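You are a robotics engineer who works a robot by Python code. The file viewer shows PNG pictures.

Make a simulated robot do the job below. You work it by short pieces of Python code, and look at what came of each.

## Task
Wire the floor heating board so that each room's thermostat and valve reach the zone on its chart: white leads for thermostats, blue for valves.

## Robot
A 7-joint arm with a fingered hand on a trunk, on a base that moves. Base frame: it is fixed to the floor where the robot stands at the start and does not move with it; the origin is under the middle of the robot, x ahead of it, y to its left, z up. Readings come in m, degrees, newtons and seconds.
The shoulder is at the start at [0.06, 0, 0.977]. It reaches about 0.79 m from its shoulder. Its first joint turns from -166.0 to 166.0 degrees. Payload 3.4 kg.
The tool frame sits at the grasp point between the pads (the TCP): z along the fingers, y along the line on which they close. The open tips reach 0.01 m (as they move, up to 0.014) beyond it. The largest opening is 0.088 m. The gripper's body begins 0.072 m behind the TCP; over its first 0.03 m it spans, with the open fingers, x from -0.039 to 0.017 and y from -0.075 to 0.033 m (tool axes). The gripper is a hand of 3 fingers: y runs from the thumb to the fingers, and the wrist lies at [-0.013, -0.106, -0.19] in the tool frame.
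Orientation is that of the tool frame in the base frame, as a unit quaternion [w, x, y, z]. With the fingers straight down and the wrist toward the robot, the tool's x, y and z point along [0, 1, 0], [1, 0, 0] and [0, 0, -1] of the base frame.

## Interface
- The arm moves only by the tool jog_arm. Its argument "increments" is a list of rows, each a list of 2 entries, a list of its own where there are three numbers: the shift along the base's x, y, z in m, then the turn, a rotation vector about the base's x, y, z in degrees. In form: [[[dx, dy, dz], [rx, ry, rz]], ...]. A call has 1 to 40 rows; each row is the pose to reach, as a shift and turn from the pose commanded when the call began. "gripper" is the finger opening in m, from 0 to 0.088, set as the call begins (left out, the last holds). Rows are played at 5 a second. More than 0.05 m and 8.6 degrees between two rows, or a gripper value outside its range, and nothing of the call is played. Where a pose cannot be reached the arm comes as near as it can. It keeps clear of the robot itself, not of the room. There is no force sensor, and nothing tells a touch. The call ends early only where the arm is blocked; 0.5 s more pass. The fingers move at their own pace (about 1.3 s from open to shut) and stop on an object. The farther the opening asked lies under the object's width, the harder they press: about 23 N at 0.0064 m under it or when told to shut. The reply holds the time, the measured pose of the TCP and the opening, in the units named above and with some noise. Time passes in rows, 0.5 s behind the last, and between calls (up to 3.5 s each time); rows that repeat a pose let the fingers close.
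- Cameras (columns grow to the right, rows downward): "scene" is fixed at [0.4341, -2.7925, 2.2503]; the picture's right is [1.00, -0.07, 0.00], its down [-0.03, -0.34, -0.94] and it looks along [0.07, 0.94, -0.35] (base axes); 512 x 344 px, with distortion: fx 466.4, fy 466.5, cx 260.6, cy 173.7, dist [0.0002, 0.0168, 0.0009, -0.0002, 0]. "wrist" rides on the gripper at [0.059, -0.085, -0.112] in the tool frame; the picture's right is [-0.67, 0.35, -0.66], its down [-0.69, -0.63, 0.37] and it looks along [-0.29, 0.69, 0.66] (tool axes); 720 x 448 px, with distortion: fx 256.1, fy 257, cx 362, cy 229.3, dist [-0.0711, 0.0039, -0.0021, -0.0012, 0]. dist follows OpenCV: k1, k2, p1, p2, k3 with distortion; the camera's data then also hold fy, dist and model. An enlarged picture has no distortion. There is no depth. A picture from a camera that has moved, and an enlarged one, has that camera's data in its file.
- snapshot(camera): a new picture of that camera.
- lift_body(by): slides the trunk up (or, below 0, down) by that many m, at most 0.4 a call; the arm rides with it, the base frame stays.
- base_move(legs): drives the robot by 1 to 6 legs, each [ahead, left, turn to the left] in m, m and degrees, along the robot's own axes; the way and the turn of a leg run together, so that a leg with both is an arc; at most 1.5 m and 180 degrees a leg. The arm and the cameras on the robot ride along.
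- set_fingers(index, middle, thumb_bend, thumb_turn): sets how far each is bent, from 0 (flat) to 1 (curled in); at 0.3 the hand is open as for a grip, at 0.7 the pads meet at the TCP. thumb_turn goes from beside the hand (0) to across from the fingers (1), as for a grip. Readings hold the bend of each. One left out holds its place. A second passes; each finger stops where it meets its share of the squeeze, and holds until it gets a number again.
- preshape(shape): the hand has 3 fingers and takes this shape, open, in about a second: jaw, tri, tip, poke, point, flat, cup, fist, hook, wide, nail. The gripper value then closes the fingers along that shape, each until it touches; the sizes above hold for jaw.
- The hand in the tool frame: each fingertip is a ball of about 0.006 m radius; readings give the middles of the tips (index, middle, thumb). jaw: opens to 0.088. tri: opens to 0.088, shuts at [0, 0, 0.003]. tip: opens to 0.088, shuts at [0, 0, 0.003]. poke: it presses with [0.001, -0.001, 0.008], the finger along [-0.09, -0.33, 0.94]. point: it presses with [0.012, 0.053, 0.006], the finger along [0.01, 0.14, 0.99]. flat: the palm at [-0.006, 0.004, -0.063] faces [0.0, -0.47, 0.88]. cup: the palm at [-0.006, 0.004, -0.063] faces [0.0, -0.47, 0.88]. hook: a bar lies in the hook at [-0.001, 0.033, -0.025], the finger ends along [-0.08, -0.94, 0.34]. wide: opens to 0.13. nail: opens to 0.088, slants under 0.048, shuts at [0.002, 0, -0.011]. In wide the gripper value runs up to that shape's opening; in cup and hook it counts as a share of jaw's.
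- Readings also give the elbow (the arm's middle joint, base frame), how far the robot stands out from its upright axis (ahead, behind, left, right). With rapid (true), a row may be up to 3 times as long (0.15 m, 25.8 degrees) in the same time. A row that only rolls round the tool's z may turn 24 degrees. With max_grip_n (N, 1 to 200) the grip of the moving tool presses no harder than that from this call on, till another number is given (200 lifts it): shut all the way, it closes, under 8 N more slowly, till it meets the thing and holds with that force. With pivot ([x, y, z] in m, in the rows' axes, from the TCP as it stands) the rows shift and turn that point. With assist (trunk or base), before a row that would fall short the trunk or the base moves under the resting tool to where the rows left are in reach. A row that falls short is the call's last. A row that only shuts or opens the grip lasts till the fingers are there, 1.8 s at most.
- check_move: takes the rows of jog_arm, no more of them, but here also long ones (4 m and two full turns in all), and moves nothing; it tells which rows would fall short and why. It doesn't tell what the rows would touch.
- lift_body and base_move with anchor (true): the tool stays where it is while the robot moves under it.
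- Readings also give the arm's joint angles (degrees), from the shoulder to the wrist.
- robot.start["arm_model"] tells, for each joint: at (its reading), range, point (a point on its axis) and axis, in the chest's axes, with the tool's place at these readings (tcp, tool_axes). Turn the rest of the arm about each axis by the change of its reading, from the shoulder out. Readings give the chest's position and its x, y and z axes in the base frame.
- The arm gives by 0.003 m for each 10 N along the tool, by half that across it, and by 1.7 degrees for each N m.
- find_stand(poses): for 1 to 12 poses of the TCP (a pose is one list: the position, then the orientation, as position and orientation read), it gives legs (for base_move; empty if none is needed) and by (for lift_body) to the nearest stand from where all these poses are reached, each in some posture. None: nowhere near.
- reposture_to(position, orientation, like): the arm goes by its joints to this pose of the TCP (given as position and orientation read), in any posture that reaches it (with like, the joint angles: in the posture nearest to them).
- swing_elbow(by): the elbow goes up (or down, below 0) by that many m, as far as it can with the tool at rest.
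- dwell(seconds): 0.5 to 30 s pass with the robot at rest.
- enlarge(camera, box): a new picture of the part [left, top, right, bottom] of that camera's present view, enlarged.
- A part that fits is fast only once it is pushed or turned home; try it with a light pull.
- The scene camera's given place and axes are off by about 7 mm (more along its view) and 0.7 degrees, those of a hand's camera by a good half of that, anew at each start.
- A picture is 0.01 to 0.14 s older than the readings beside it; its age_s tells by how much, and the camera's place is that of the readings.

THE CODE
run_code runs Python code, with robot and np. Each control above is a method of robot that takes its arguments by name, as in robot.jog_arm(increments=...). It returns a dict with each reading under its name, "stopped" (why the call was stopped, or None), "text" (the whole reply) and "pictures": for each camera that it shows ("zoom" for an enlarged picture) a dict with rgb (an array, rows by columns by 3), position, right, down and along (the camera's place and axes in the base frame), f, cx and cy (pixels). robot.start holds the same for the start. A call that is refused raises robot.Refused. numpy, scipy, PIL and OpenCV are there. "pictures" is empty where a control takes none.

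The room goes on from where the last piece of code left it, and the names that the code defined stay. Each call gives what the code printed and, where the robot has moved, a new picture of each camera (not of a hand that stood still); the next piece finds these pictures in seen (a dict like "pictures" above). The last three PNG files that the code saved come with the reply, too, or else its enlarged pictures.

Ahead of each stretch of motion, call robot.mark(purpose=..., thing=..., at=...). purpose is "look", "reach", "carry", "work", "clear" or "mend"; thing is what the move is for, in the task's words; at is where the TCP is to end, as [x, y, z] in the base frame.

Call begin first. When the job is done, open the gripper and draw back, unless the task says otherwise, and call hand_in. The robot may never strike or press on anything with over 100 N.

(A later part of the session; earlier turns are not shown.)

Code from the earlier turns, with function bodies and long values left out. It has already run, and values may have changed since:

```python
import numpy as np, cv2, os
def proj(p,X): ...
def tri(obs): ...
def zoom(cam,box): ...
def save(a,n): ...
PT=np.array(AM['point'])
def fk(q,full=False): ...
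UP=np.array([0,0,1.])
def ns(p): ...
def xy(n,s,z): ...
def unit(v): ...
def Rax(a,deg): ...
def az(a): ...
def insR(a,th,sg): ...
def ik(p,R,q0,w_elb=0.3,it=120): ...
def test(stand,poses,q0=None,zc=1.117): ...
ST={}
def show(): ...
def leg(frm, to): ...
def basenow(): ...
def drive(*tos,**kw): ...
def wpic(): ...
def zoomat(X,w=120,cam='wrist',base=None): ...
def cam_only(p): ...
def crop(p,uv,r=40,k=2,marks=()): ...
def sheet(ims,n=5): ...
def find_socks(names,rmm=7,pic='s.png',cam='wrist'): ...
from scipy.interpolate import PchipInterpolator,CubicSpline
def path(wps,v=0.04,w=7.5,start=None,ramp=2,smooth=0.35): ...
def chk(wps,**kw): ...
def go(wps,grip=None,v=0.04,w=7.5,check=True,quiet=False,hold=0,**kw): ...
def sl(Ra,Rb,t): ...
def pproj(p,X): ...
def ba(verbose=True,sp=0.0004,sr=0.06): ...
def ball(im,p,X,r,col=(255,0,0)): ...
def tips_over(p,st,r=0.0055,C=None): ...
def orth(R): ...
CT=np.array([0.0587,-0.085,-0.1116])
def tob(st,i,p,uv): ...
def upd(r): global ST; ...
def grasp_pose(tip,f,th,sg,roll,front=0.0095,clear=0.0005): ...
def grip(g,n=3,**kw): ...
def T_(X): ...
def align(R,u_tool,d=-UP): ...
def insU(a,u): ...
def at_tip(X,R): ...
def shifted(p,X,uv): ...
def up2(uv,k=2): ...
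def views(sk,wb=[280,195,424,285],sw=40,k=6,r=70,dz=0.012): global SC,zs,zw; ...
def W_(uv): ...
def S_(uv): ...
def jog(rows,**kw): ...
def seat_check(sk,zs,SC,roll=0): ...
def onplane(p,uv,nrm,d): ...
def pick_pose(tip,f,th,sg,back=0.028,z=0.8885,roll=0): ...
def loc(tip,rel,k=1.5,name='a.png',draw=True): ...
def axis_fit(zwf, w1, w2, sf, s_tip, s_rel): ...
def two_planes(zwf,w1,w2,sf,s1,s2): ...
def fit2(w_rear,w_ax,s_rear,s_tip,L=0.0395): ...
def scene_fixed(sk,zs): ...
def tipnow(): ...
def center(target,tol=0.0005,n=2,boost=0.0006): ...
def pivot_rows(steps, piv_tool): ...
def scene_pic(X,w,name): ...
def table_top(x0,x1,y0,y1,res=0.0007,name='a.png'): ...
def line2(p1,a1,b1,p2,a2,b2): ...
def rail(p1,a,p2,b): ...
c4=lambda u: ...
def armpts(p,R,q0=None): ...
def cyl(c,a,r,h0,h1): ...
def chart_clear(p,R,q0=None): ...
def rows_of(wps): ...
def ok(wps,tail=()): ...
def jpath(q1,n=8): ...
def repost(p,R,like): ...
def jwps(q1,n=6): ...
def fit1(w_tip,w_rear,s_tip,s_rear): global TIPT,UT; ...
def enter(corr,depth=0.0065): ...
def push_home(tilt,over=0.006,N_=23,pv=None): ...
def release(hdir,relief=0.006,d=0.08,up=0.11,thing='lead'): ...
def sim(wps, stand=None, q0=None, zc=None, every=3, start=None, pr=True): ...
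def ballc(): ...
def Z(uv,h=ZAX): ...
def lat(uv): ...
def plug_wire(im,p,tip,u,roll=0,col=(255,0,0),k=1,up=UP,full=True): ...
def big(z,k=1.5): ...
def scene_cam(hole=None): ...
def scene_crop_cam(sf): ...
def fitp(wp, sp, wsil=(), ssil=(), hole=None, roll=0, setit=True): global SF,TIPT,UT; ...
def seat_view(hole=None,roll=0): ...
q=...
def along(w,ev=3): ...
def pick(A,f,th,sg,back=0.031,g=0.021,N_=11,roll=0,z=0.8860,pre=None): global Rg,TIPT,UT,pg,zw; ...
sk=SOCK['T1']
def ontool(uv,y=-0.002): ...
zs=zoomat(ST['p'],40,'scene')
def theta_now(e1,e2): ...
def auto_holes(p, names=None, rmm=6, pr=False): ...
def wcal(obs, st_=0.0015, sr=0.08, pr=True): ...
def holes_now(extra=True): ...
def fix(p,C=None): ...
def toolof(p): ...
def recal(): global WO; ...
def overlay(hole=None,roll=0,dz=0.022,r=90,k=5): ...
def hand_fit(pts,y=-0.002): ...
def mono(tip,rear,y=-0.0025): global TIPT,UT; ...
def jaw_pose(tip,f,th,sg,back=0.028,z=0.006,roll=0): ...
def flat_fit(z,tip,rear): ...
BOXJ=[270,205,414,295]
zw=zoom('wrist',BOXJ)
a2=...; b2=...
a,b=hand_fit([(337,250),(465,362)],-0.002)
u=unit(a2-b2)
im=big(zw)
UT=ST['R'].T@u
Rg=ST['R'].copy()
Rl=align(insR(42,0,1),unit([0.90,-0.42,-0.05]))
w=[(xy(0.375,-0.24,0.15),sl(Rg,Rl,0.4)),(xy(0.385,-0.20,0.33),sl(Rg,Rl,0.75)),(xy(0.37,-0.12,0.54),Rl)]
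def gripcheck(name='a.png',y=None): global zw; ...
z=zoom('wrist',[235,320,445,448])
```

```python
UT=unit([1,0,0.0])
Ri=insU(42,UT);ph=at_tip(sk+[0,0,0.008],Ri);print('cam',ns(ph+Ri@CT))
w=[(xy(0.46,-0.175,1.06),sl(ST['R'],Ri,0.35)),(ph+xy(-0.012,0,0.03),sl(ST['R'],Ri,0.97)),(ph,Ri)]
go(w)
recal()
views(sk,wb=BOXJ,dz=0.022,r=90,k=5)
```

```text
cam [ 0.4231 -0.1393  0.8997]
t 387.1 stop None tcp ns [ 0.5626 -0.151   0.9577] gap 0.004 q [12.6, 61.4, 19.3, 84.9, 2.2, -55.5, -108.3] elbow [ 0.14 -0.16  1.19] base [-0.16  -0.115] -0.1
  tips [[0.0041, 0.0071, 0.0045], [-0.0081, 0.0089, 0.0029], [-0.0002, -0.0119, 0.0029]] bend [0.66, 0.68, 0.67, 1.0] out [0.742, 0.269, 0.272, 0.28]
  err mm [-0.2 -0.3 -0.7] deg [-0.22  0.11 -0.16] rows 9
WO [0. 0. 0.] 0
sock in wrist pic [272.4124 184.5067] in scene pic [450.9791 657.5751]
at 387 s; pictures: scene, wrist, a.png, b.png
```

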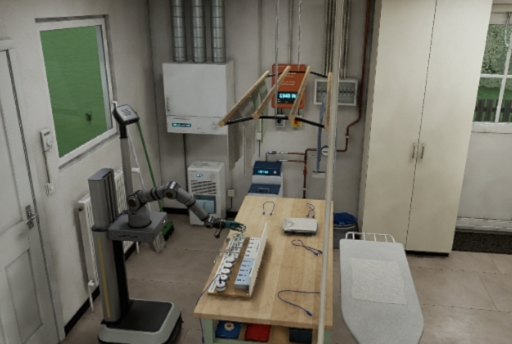

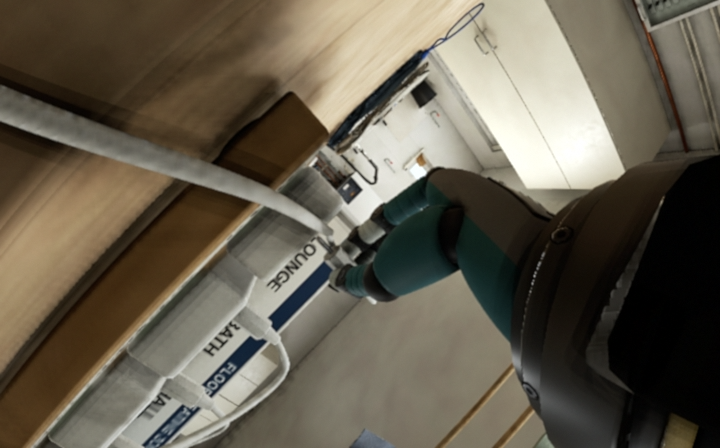

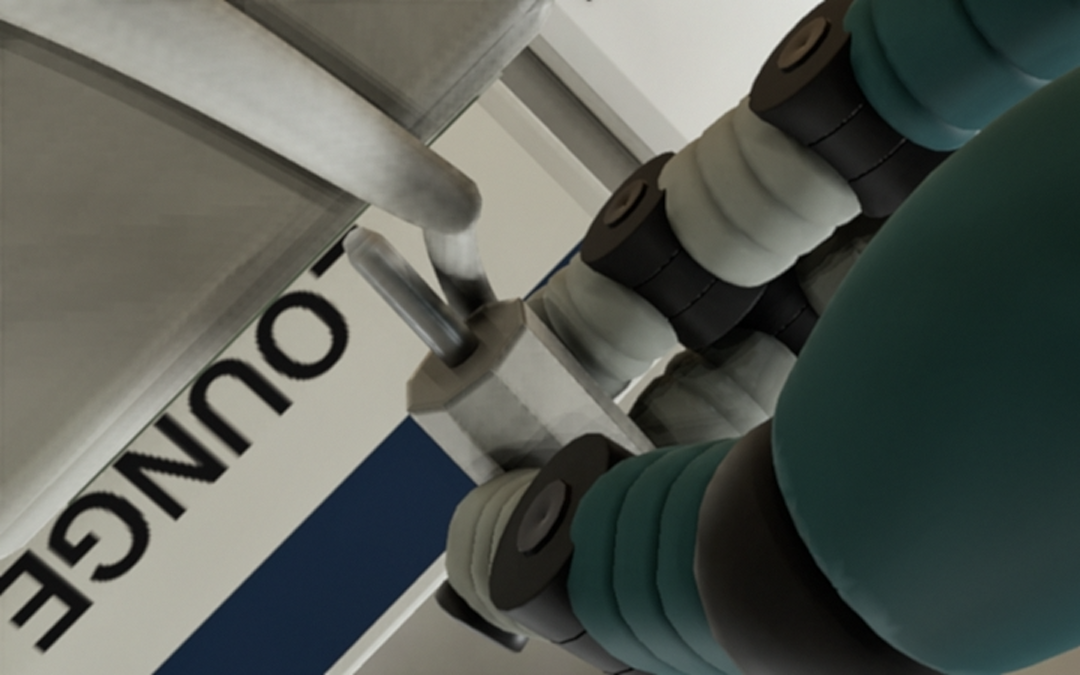

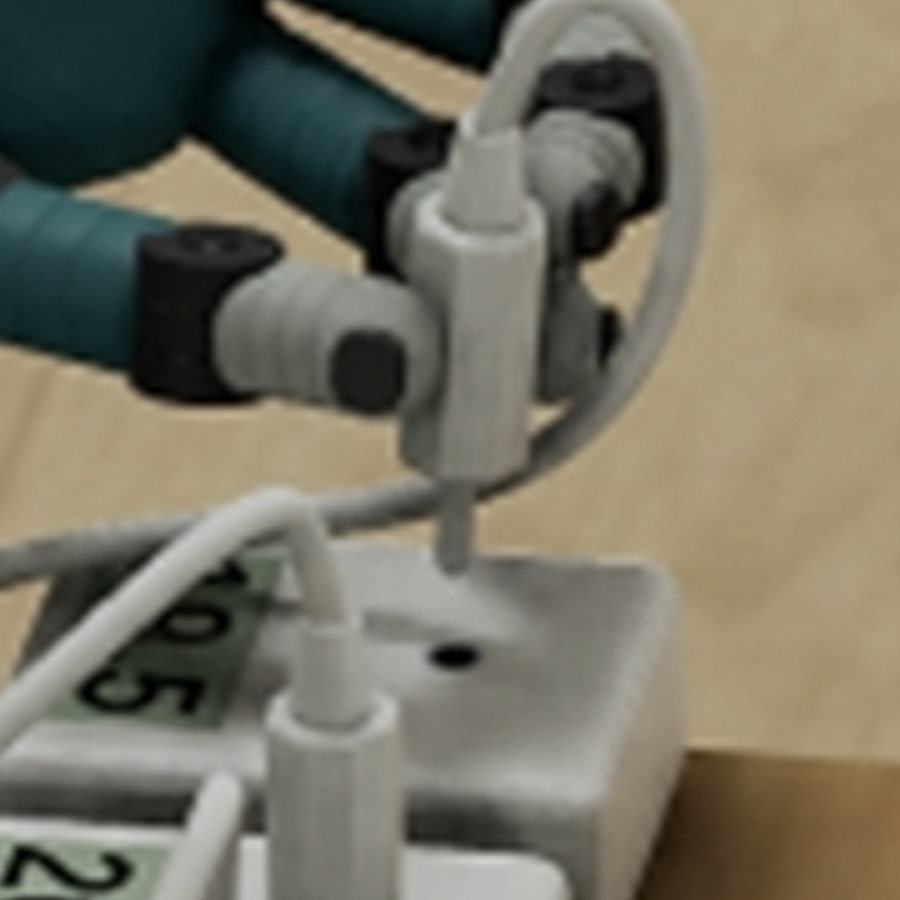

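```python
T,u=fitp(dict(ball=(364,247),front=(461,356)),dict(rel=(491,130),rear=(481,215),ball=(455,560)),wsil=[[(530,308),(650,447)]],ssil=[[(546,230),(528,455)]],hole=(453,656))
def curve_match(cA,ptsA,cB,ptsB,n=300):
    B=np.array(ptsB,float);t=np.r_[0,np.cumsum(np.linalg.norm(np.diff(B,axis=0),axis=1))];tt=np.linspace(0,t[-1],n);Bi=PchipInterpolator(t,B)(tt);out=[]
    for a in ptsA:
        r_=[tri([(cA,a),(cB,b)]) for b in Bi];i=int(np.argmin([x[1][0] for x in r_]));out.append((r_[i][0],r_[i][1][0]))
    return out
for X,e in curve_match(SF,[S_(p) for p in [(610,400),(530,470),(440,497),(320,515),(200,535),(0,568)]],fix(zw),[W_(p) for p in [(500,350),(470,300),(448,245),(450,200),(400,170),(300,105),(100,0)]]): print((ns(X-sk)*1e3).round(1),round(e*1e3,1))
s3=scene_pic(xy(0.52,-0.16,0.93),50,'c.png')
```

```text
res [-0.  -1.6 -0.1  0.7 -0.9  0.2 -0.8  1.2  0.7  0.4 -0.1  0.5 -0.5  1.9 -0.1  0.1 -0.3]
u ns [-0.0914  0.0788 -0.9927] u tool [ 0.9925  0.0008 -0.1222] th -7.0 tip tool [26.2 -0.6  2.6] tip-sock [-0.1  1.5  7.5] sd [0.18 0.1  0.19]
[14.9  2.1 27. ] 0.0
[ 6.7  4.5 17.8] 0.0
[-2.1  5.7 13.7] 0.0
[-13.8   6.6  10.4] 0.0
[-25.7   8.3   6.6] 0.0
[-45.3  10.    0.7] 0.0
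at 391 s; pictures: a.png, b.png, c.png
```

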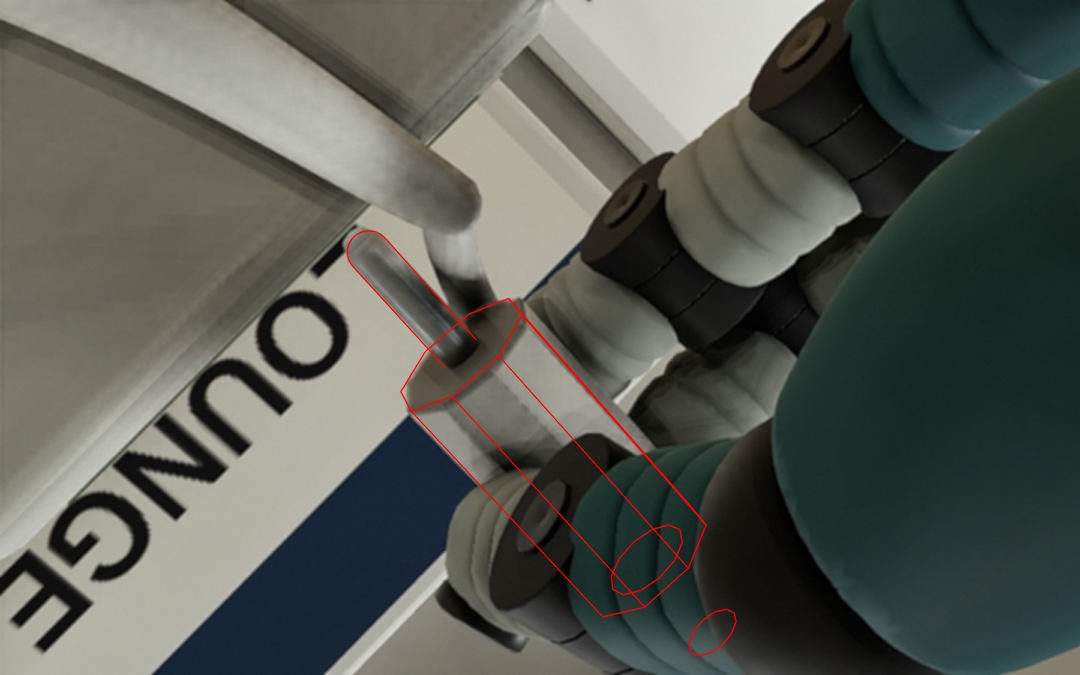

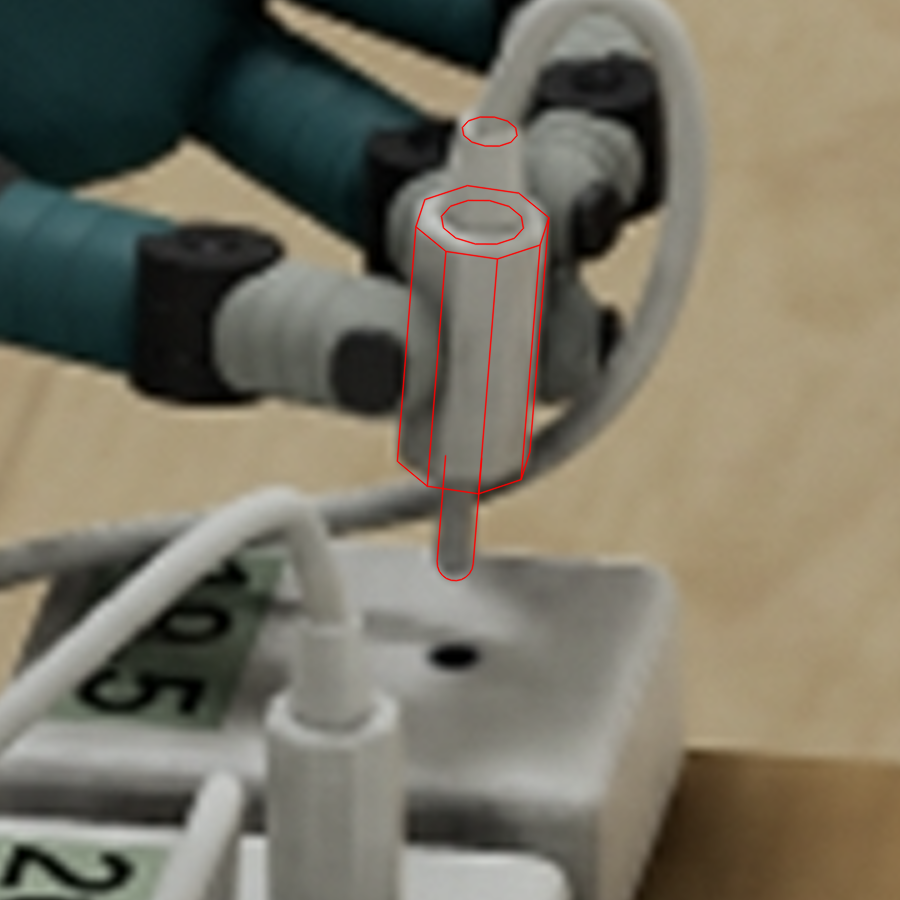

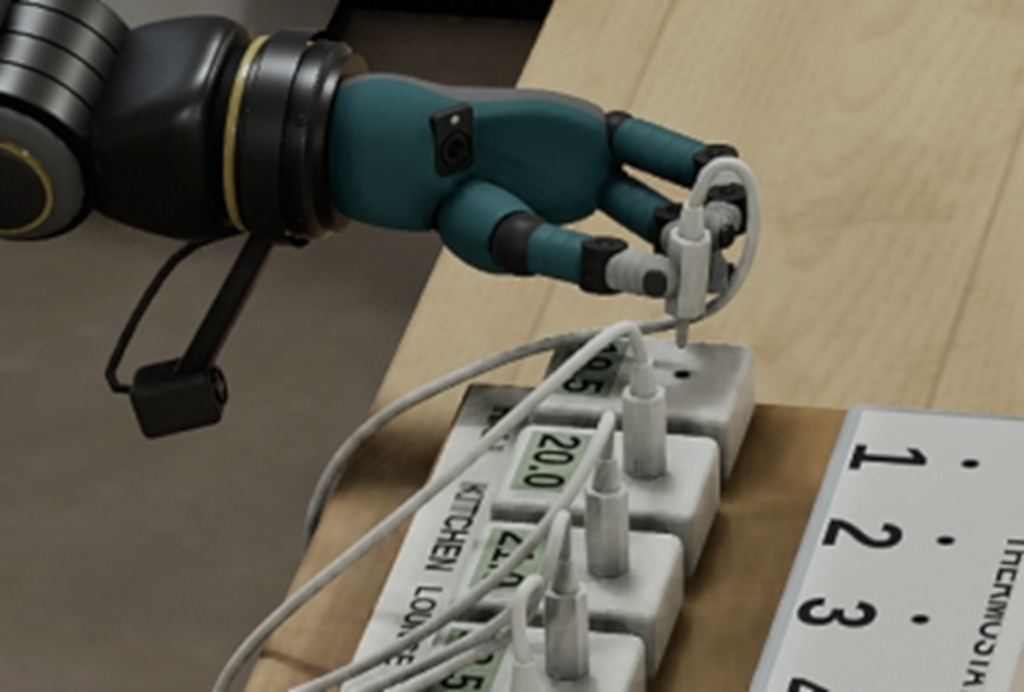

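```python
robot.mark(purpose='mend',thing='cord lying under the white plug',at=ph.tolist())
Ri=insR(56,1,1);Rt=align(Ri,unit([0.95,-0.3,-0.05]));ph=at_tip(sk+[0,0,0.007],Ri)
w=[(xy(0.51,-0.15,1.01),sl(ST['R'],Rt,0.5)),(xy(0.465,-0.215,1.04),Rt),(xy(0.52,-0.19,1.01),sl(Rt,Ri,0.5)),(ph+xy(-0.004,0.002,0.018),Ri),(ph,Ri)]
go(w,v=0.03)
views(sk,wb=BOXJ,dz=0.022,r=90,k=5);s3=scene_pic(xy(0.52,-0.16,0.93),50,'c.png')
```

```text
t 394.0 stop None tcp ns [ 0.564  -0.1524  0.9571] gap 0.004 q [7.7, 64.7, 21.7, 77.7, 23.3, -59.2, -122.3] elbow [ 0.15 -0.14  1.18] base [-0.16  -0.115] -0.1
  tips [[0.0041, 0.0071, 0.0045], [-0.0081, 0.0089, 0.0029], [-0.0005, -0.0109, 0.0029]] bend [0.66, 0.68, 0.67, 1.0] out [0.747, 0.269, 0.272, 0.28]
  err mm [ 0.4  0.2 -0.1] deg [0.1  0.29 0.25] rows 13
sock in wrist pic [290.168  180.4108] in scene pic [450.9791 657.5751]
at 395 s; pictures: scene, wrist, a.png, b.png, c.png
```

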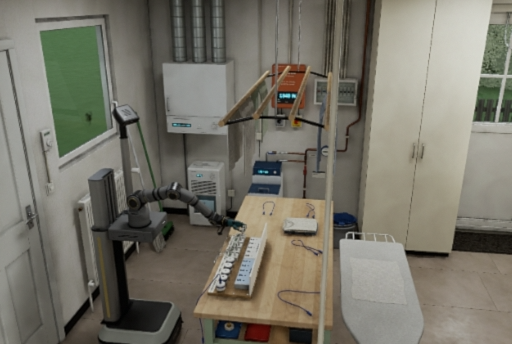

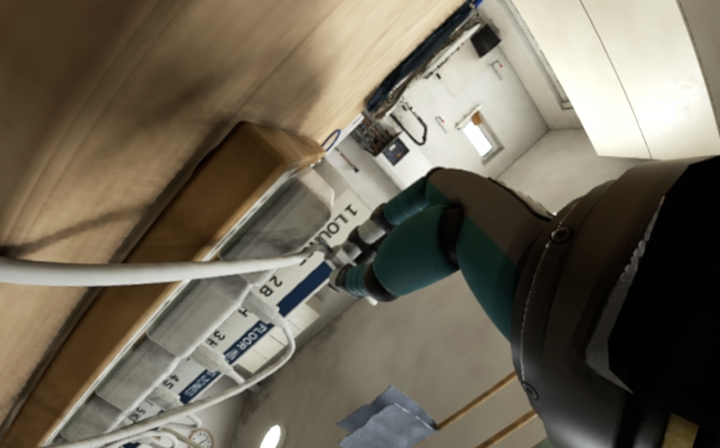

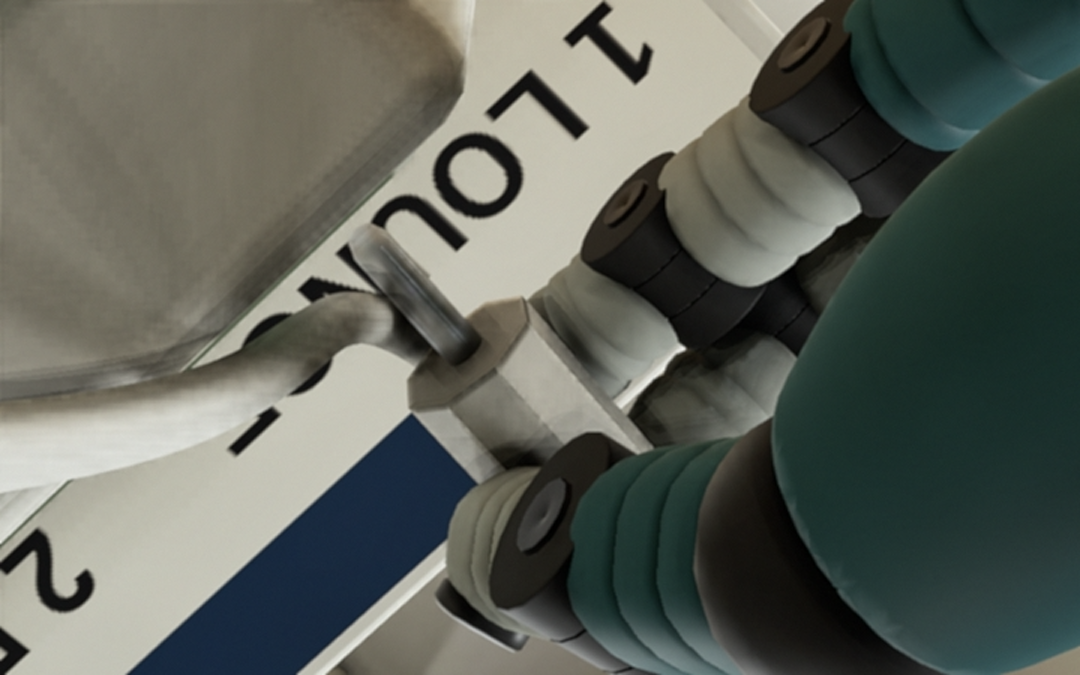

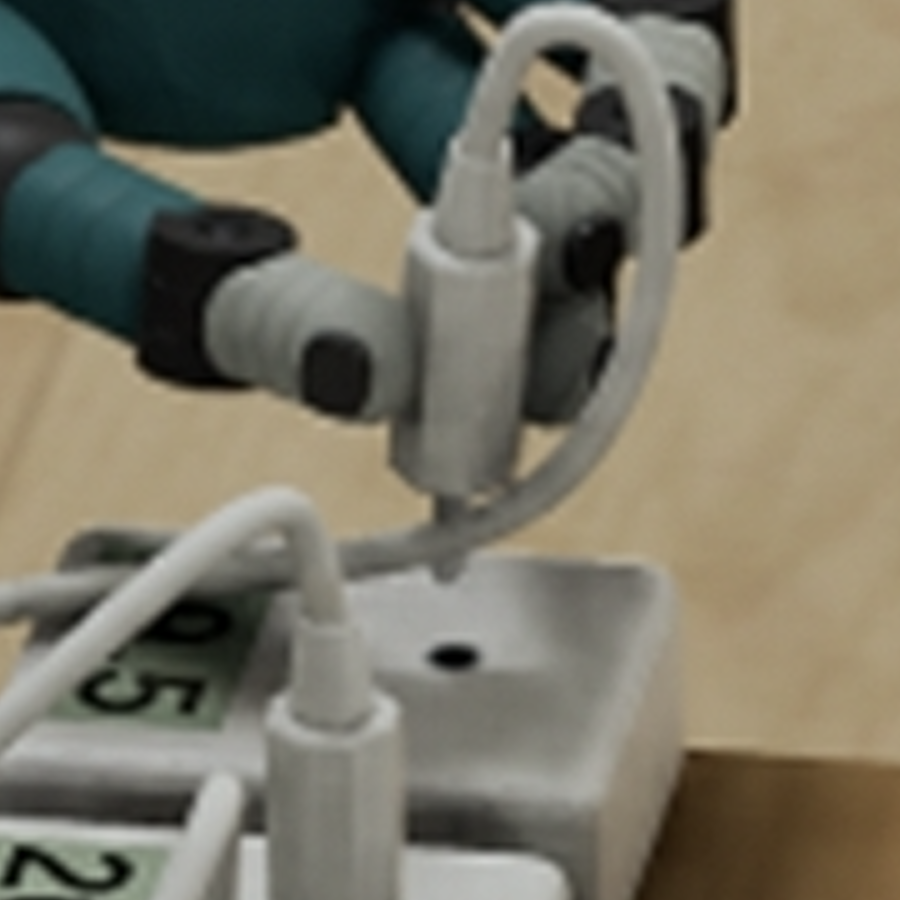

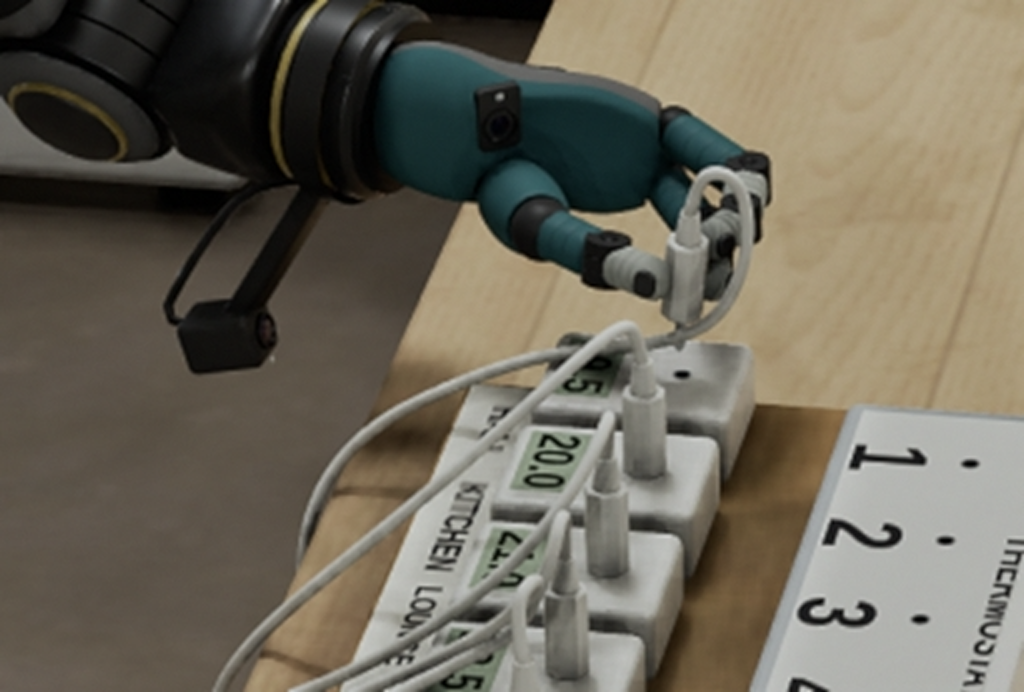

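```python
T,u=fitp(dict(ball=(368,243),front=(463,356)),dict(rel=(482,146),rear=(472,238),ball=(446,566)),wsil=[[(533,308),(650,447)]],ssil=[[(537,250),(519,470)]],hole=(453,656))
robot.mark(purpose='work',thing='white plug into the HALL thermostat',at=(sk+[0,0,0.02]).tolist())
d=(sk-T)*[1,1,0];h=(T-sk)[2]
jog([d+[0,0,-h*0.4],d+[0,0,-h+0.002]])
print('tip-sock',(ns(tipnow()-sk)*1e3).round(1))
def overlay(hole=None,roll=0,dz=0.022,r=90,k=5,wb=None):
    views(sk,wb=BOXJ if wb is None else wb,dz=dz,r=r,k=k);ST['p'],ST['R']=toolof(zw);T=tipnow();u=ST['R']@UT;sf=scene_cam(hole)
    print('tip-sock',(ns(T-sk)*1e3).round(1),'u',ns(u))
    save(plug_wire(big(zw),fix(zw),T,u,roll,k=1.5),'a.png');im=crop(zs,*SC)
    save(np.hstack([im[:,200:750],plug_wire(im.copy(),scene_crop_cam(sf),T,u,roll)[:,200:750]]),'b.png')
overlay((453,656))
```

```text
res [-0.  -2.4  0.6  0.3 -1.8  1.9 -0.8  1.1  0.4  1.1  0.1  0.5 -0.5  1.6 -0.   0.  -0.2]
u ns [-0.0991  0.1318 -0.9863] u tool [ 0.9896 -0.0038 -0.144 ] th -8.3 tip tool [26.2 -1.2  1.3] tip-sock [-0.9  0.9  6.8] sd [0.19 0.12 0.19]
t 395.4 stop None tcp ns [ 0.5667 -0.154   0.9519] gap 0.004 q [7.5, 65.6, 21.5, 76.8, 22.9, -59.1, -122.0] elbow [ 0.15 -0.14  1.18] base [-0.16  -0.115] -0.1
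  tips [[0.0041, 0.0071, 0.0045], [-0.0081, 0.0089, 0.0029], [-0.0005, -0.0109, 0.0029]] bend [0.66, 0.68, 0.67, 1.0] out [0.748, 0.269, 0.272, 0.28]
tip-sock [ 1.9 -0.6  1.7]
sock in wrist pic [348.4752 222.3196] in scene pic [450.9791 657.5751]
tip-sock [ 1.9 -0.7  1.7] u [-0.0974  0.1328 -0.9863]
at 395 s; pictures: scene, wrist, a.png, b.png
```

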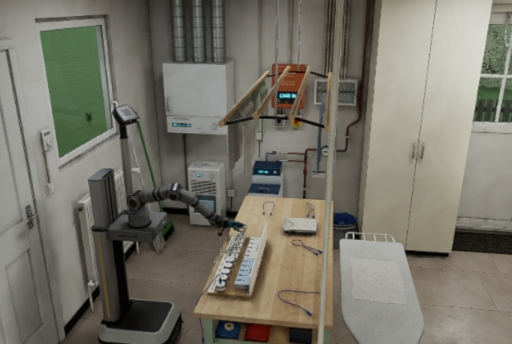

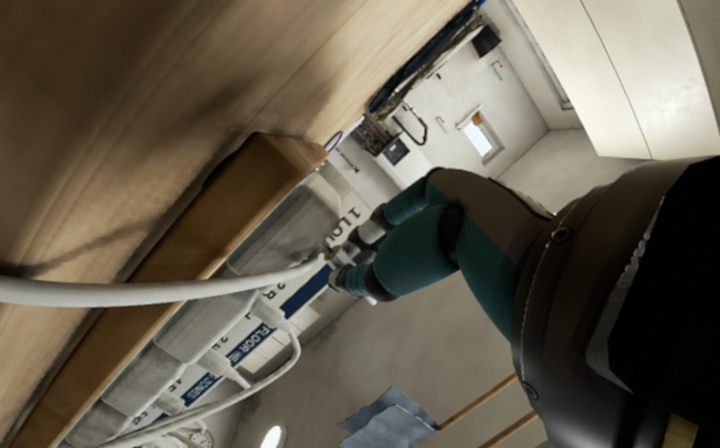

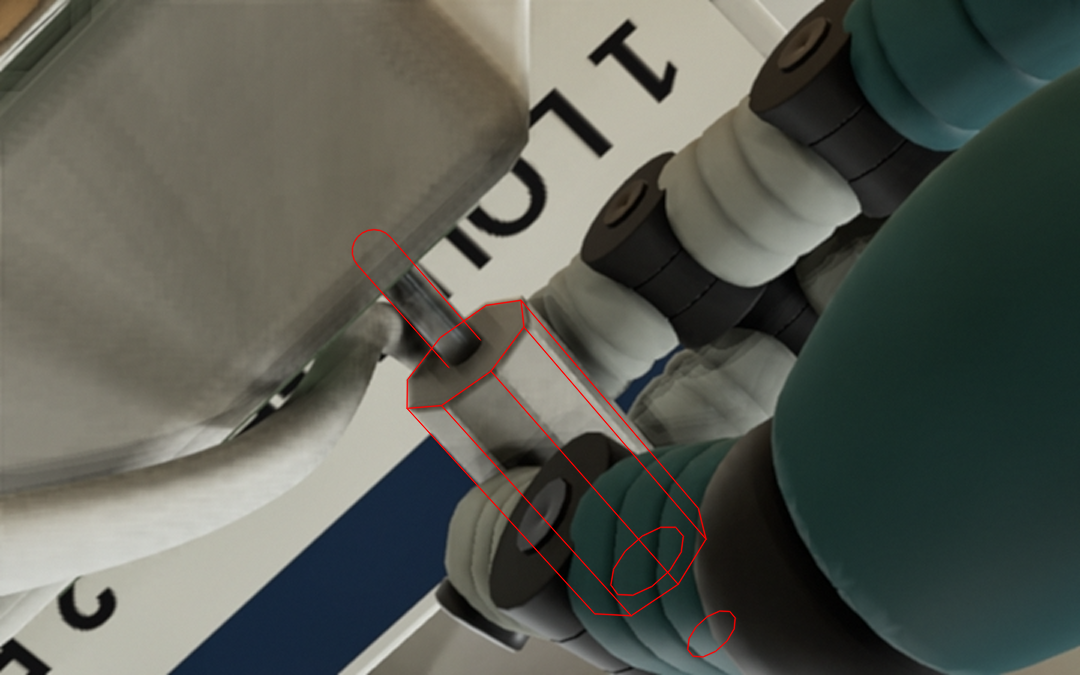

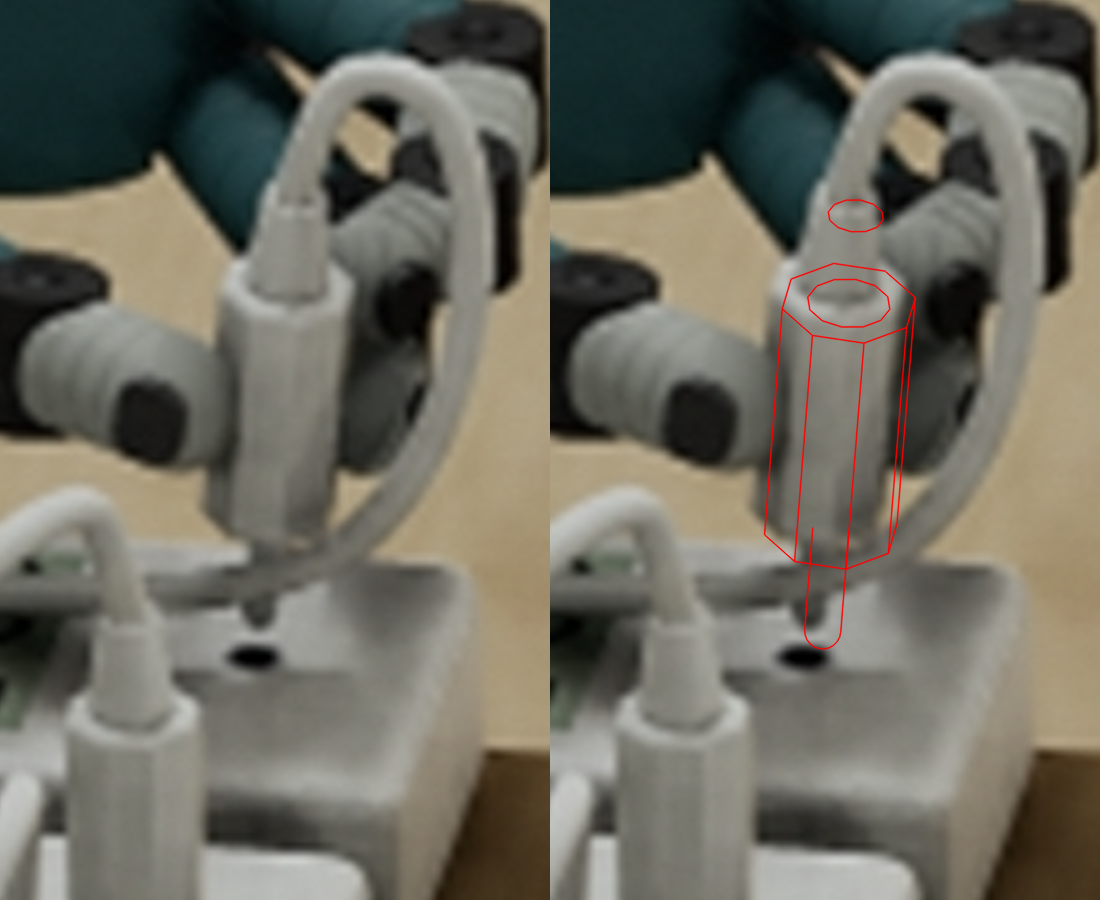

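```python
c=xy(-0.0024,0.0030,0)
jog([xy(-0.0002,0,-0.003),xy(-0.0002,0,-0.0055),c*0.5+[0,0,-0.008],c+[0,0,-0.0108]])
seat_view((453,656))
```

```text
t 398.7 stop None tcp ns [ 0.5623 -0.1509  0.943 ] gap 0.004 q [7.0, 66.8, 21.1, 76.8, 22.5, -60.3, -121.3] elbow [ 0.15 -0.14  1.18] base [-0.16  -0.115] -0.1
  tips [[0.0041, 0.0078, 0.0046], [-0.0081, 0.0089, 0.0029], [-0.0007, -0.011, 0.003]] bend [0.65, 0.68, 0.67, 1.0] out [0.745, 0.269, 0.272, 0.28]
sock in wrist pic [328.7218 378.9647] in scene pic [450.9791 657.5751]
at 399 s; pictures: scene, wrist, b.png, a.png
```

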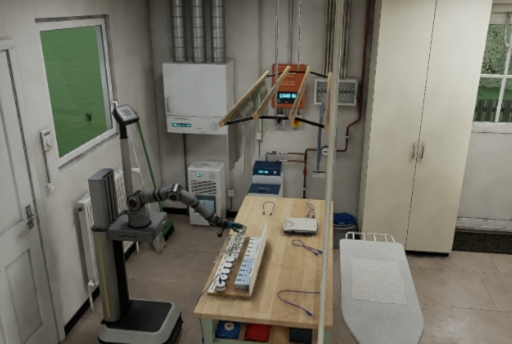

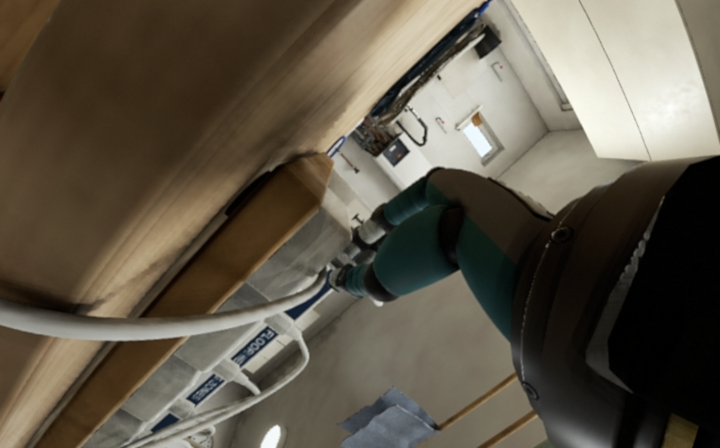

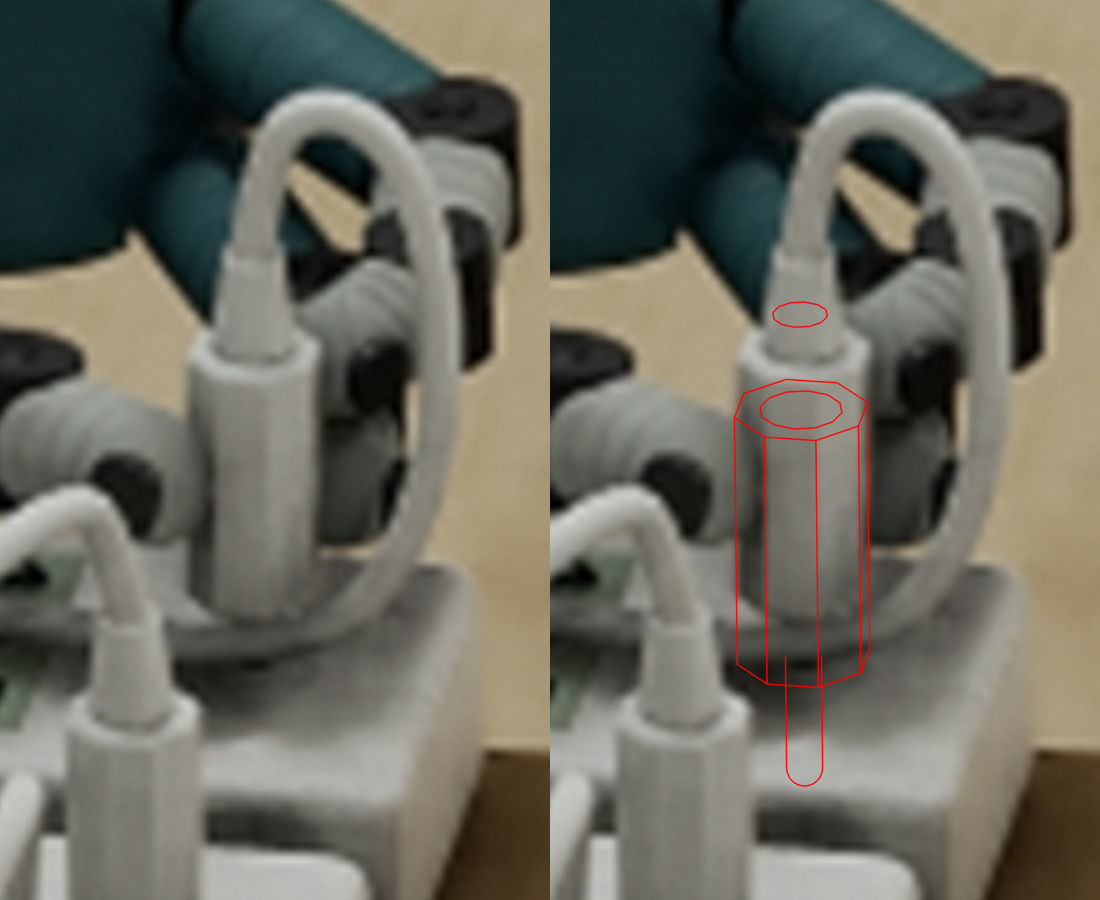

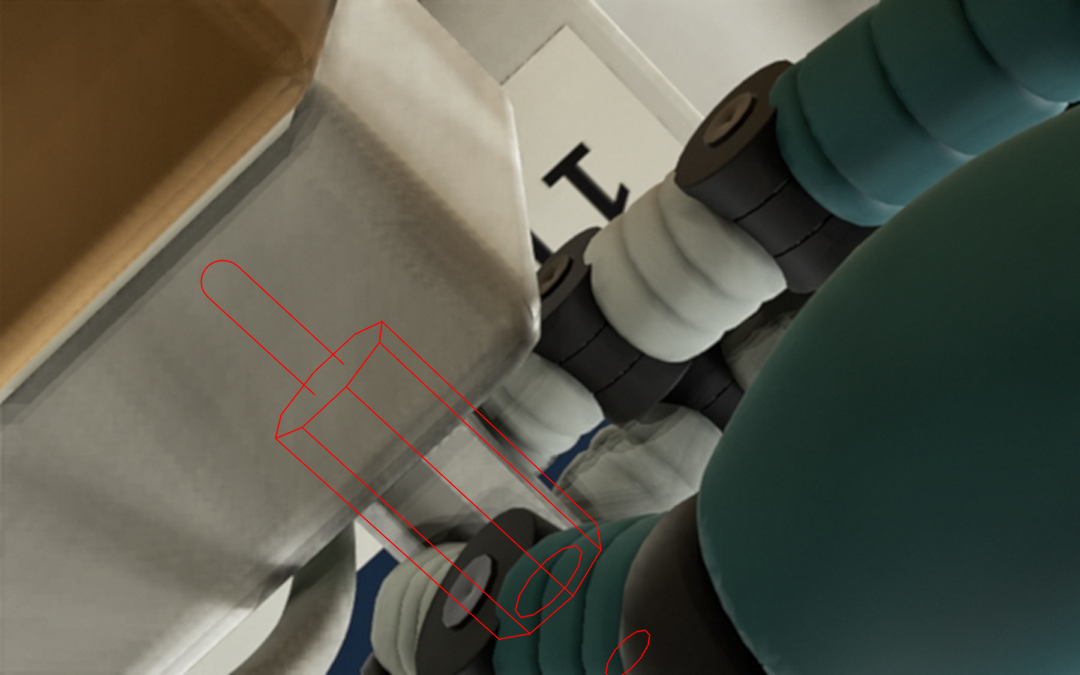

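```python
jog([[0,0,-0.002]])
robot.mark(purpose='mend',thing='cord lying under the white plug',at=ST['p'].tolist())
# open and swing the hand round the plug's axis for a fresh, deeper hold
Rn=insR(24,2,1);pn=sk+[0,0,0.0185]-Rn@np.array([0,0,-0.002])
print('cam',ns(pn+Rn@CT))
upd(robot.jog_arm(increments=[[[0,0,0],[0,0,0]]],gripper=0.022));show()
seat_view((453,656));s3=scene_pic(xy(0.52,-0.16,0.93),50,'c.png')
```

```text
t 399.1 stop None tcp ns [ 0.5634 -0.1519  0.9426] gap 0.004 q [6.9, 67.2, 21.0, 76.4, 22.4, -60.3, -121.2] elbow [ 0.15 -0.13  1.17] base [-0.16  -0.115] -0.1
  tips [[0.0041, 0.0078, 0.0046], [-0.0081, 0.0089, 0.0029], [-0.0007, -0.011, 0.003]] bend [0.65, 0.68, 0.67, 1.0] out [0.746, 0.269, 0.272, 0.28]
cam [ 0.4278 -0.187   0.8876]
t 400.4 stop None tcp ns [ 0.5633 -0.1503  0.9401] gap 0.0225 q [6.9, 67.4, 21.0, 76.4, 22.5, -60.3, -121.1] elbow [ 0.15 -0.13  1.17] base [-0.16  -0.115] -0.1
  tips [[0.0046, 0.0174, 0.0035], [-0.0096, 0.0171, 0.0029], [0.0, -0.0173, 0.0024]] bend [0.59, 0.6, 0.59, 1.0] out [0.751, 0.269, 0.272, 0.28]
sock in wrist pic [349.1938 411.6019] in scene pic [450.9791 657.5751]
at 400 s; pictures: scene, wrist, b.png, a.png, c.png
```

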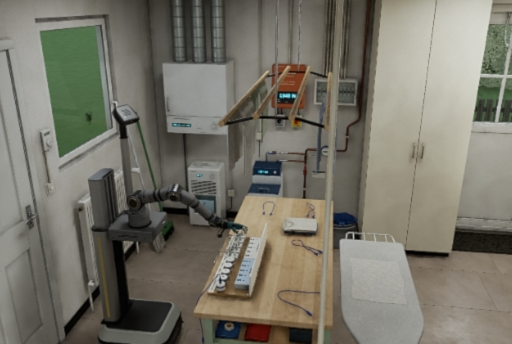

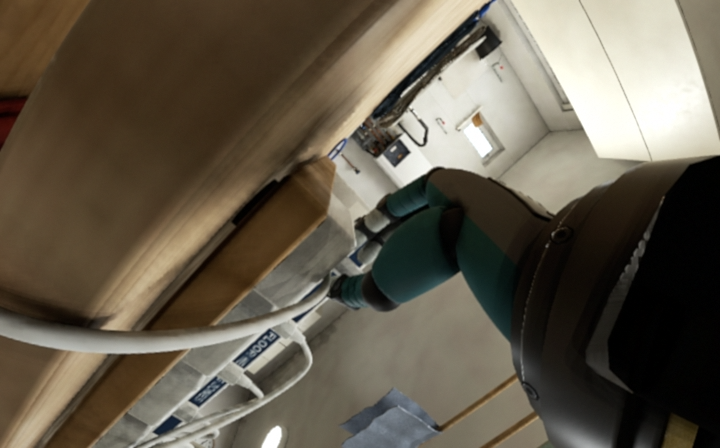

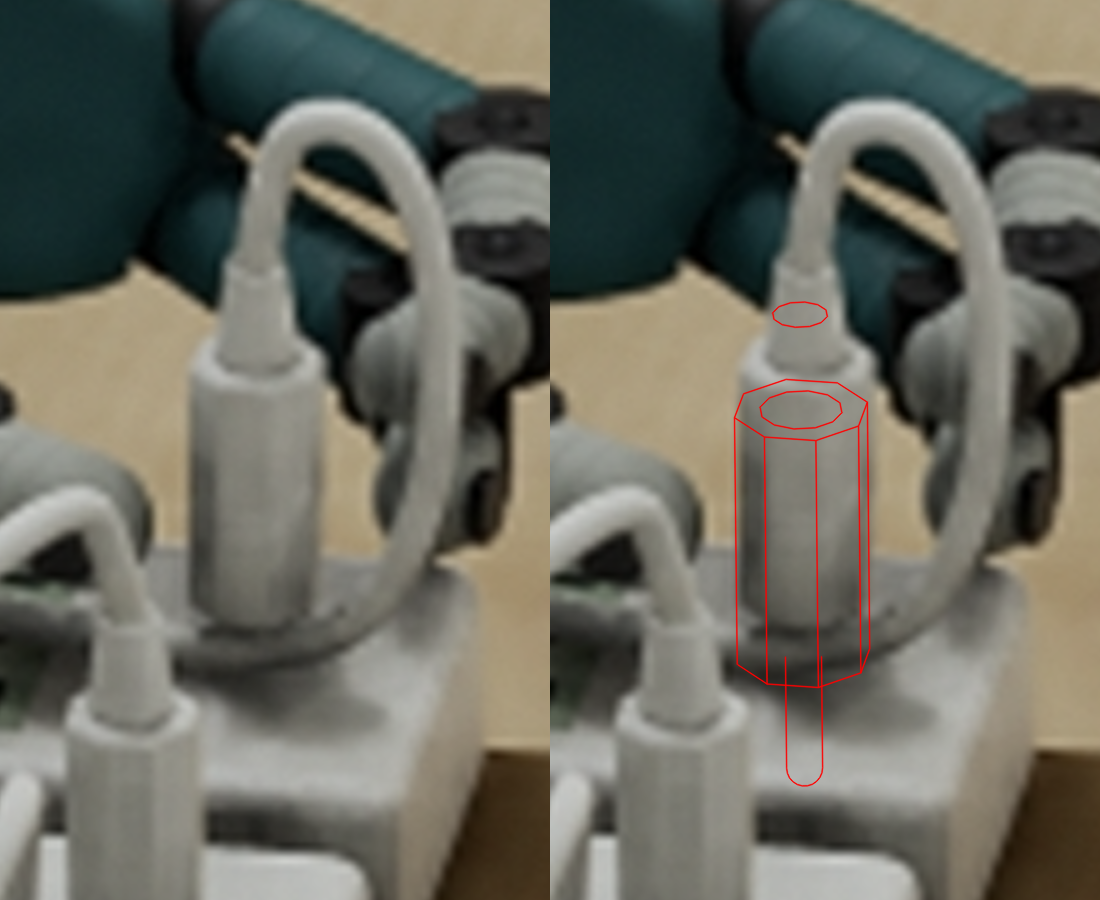

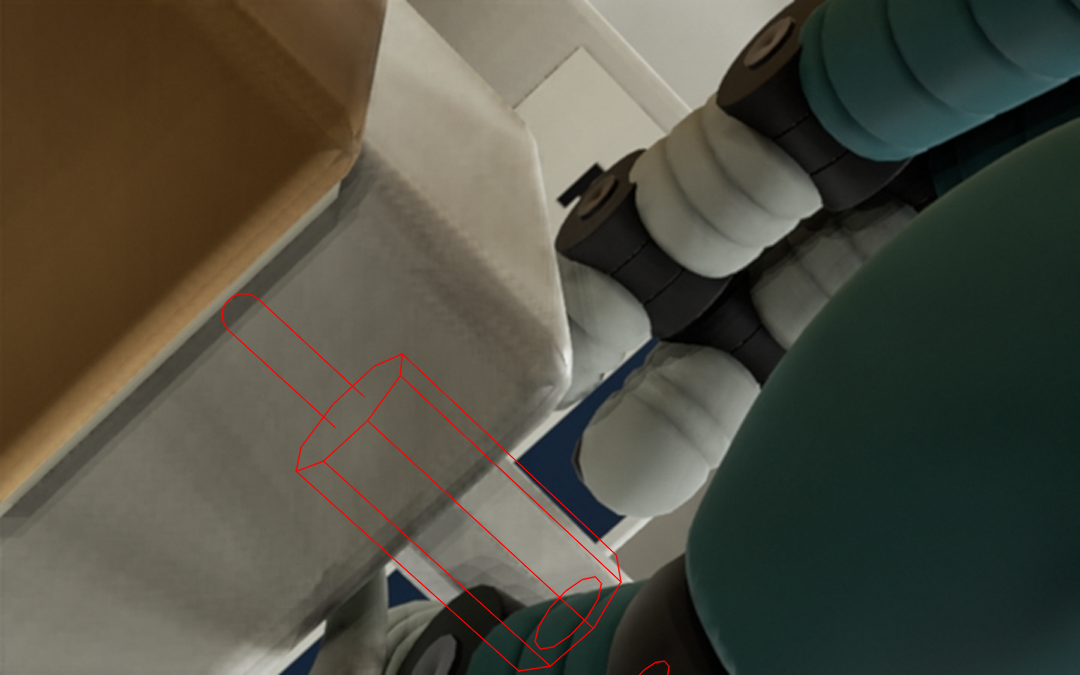

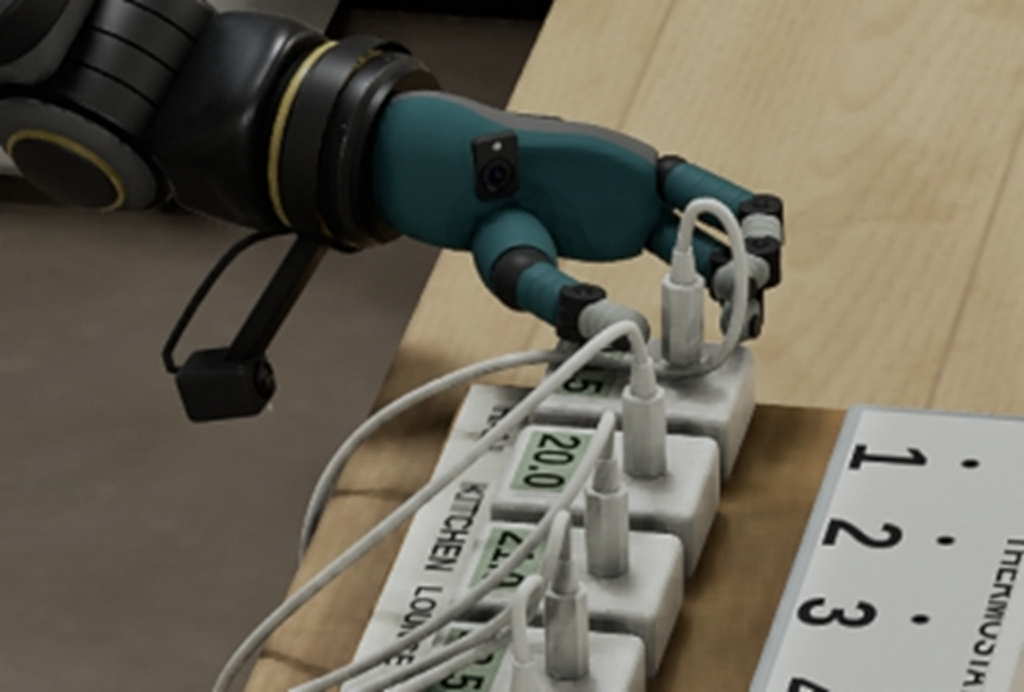

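```python
AX=np.array([0,0,-0.001])
def around(h,th,zc,ax=AX,sg=1): R=insR(h,th,sg);return (sk+[0,0,zc]-R@ax,R)
c0=ns(tipnow()-sk);print(c0)
w=[around(40,12,0.0205),around(22,20,0.0205),around(5,20,0.0205)]
q=sim(w,every=3);sim([around(h_,20,0.0205) for h_ in(30,55,80)],q0=q,every=3)
print(ok(w+[around(h_,20,0.0205) for h_ in(30,55,80)]))
go(w)
recal()
seat_view((453,656))
```

```text
[-0.0016  0.003  -0.0101]
Traceback (most recent call last):
  File "code168", line 5, in <module>
    q=sim(w,every=3);sim([around(h_,20,0.0205) for h_ in(30,55,80)],q0=q,every=3)
  File "code89", line 12, in sim
    p_,R_=fk(q);p0,R0_=Rc@p_+pc,Rc@R_;rows=path(wps,start=(p0,R0_));Q=[]
          ~~^^^
  File "code8", line 12, in fk
    ps.append(R@PT[i]+t);axs.append(R@AX[i])
                                    ~^~~~~~
ValueError: matmul: Input operand 1 does not have enough dimensions (has 0, gufunc core with signature (n?,k),(k,m?)->(n?,m?) requires 1)
at 400 s; pictures: none, as the robot has not moved
```

```python
AM_=robot.start['arm_model']
AX=np.array([unit(a) for a in AM_['axis']]);print(PT[:2])
p_,R_=fk(np.radians(ST['joint angles']));b=ST['robot x, y, heading'];print(Rax(UP,b[2])@p_+ST['chest position'],ST['p'])
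def around(h,th,zc,ax=(0,0,-0.001),sg=1): R=insR(h,th,sg);return (sk+[0,0,zc]-R@np.array(ax),R)
w=[around(40,12,0.0205),around(22,20,0.0205),around(5,20,0.0205)]
q=sim(w,every=3);sim([around(h_,20,0.0205) for h_ in(30,55,80)],q0=q,every=3)
print(ok(w+[around(h_,20,0.0205) for h_ in(30,55,80)]))
```

```text
[[ 0.0605 -0.0001 -0.1532]
 [ 0.0606 -0.0001  0.0003]]
[ 0.5184 -0.2679  0.9399] [ 0.5188 -0.266   0.9401]
0 [   8.   66.   21.   78.   21.  -58. -119.] err 0.000 elb [ 0.15 -0.14  1.18] wr [ 0.37 -0.06  0.96]
3 [  19.   59.   24.   85.   -2.  -40. -102.] err 0.000 elb [ 0.13 -0.18  1.21] wr [ 0.36 -0.13  1.  ]
6 [ 38.  64.  41.  81. -57. -21. -71.] err 0.000 elb [ 0.11 -0.25  1.19] wr [ 0.37 -0.2   1.02]
9 [  39.   68.   39.   71. -105.  -30.  -29.] err 0.000 elb [ 0.11 -0.26  1.17] wr [ 0.38 -0.25  1.02]
0 [  40.   68.   42.   73. -101.  -26.  -34.] err 0.000 elb [ 0.11 -0.26  1.17] wr [ 0.38 -0.24  1.02]
3 [ 32.  61.  37.  84. -26. -25. -91.] err 0.000 elb [ 0.11 -0.23  1.2 ] wr [ 0.36 -0.17  1.02]
6 [  10.   57.   19.   81.   26.  -37. -112.] err 0.000 elb [ 0.13 -0.15  1.22] wr [ 0.37 -0.09  1.02]
9 [  -1.   66.   16.   62.   63.  -51. -134.] err 0.000 elb [ 0.15 -0.1   1.18] wr [ 0.41 -0.02  1.02]
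11 [  -4.   72.   18.   50.   70.  -57. -142.] err 0.000 elb [ 0.16 -0.09  1.15] wr [ 0.43 -0.    1.02]
(True, 'every row is in reach')
at 400 s; pictures: scene, wrist
```

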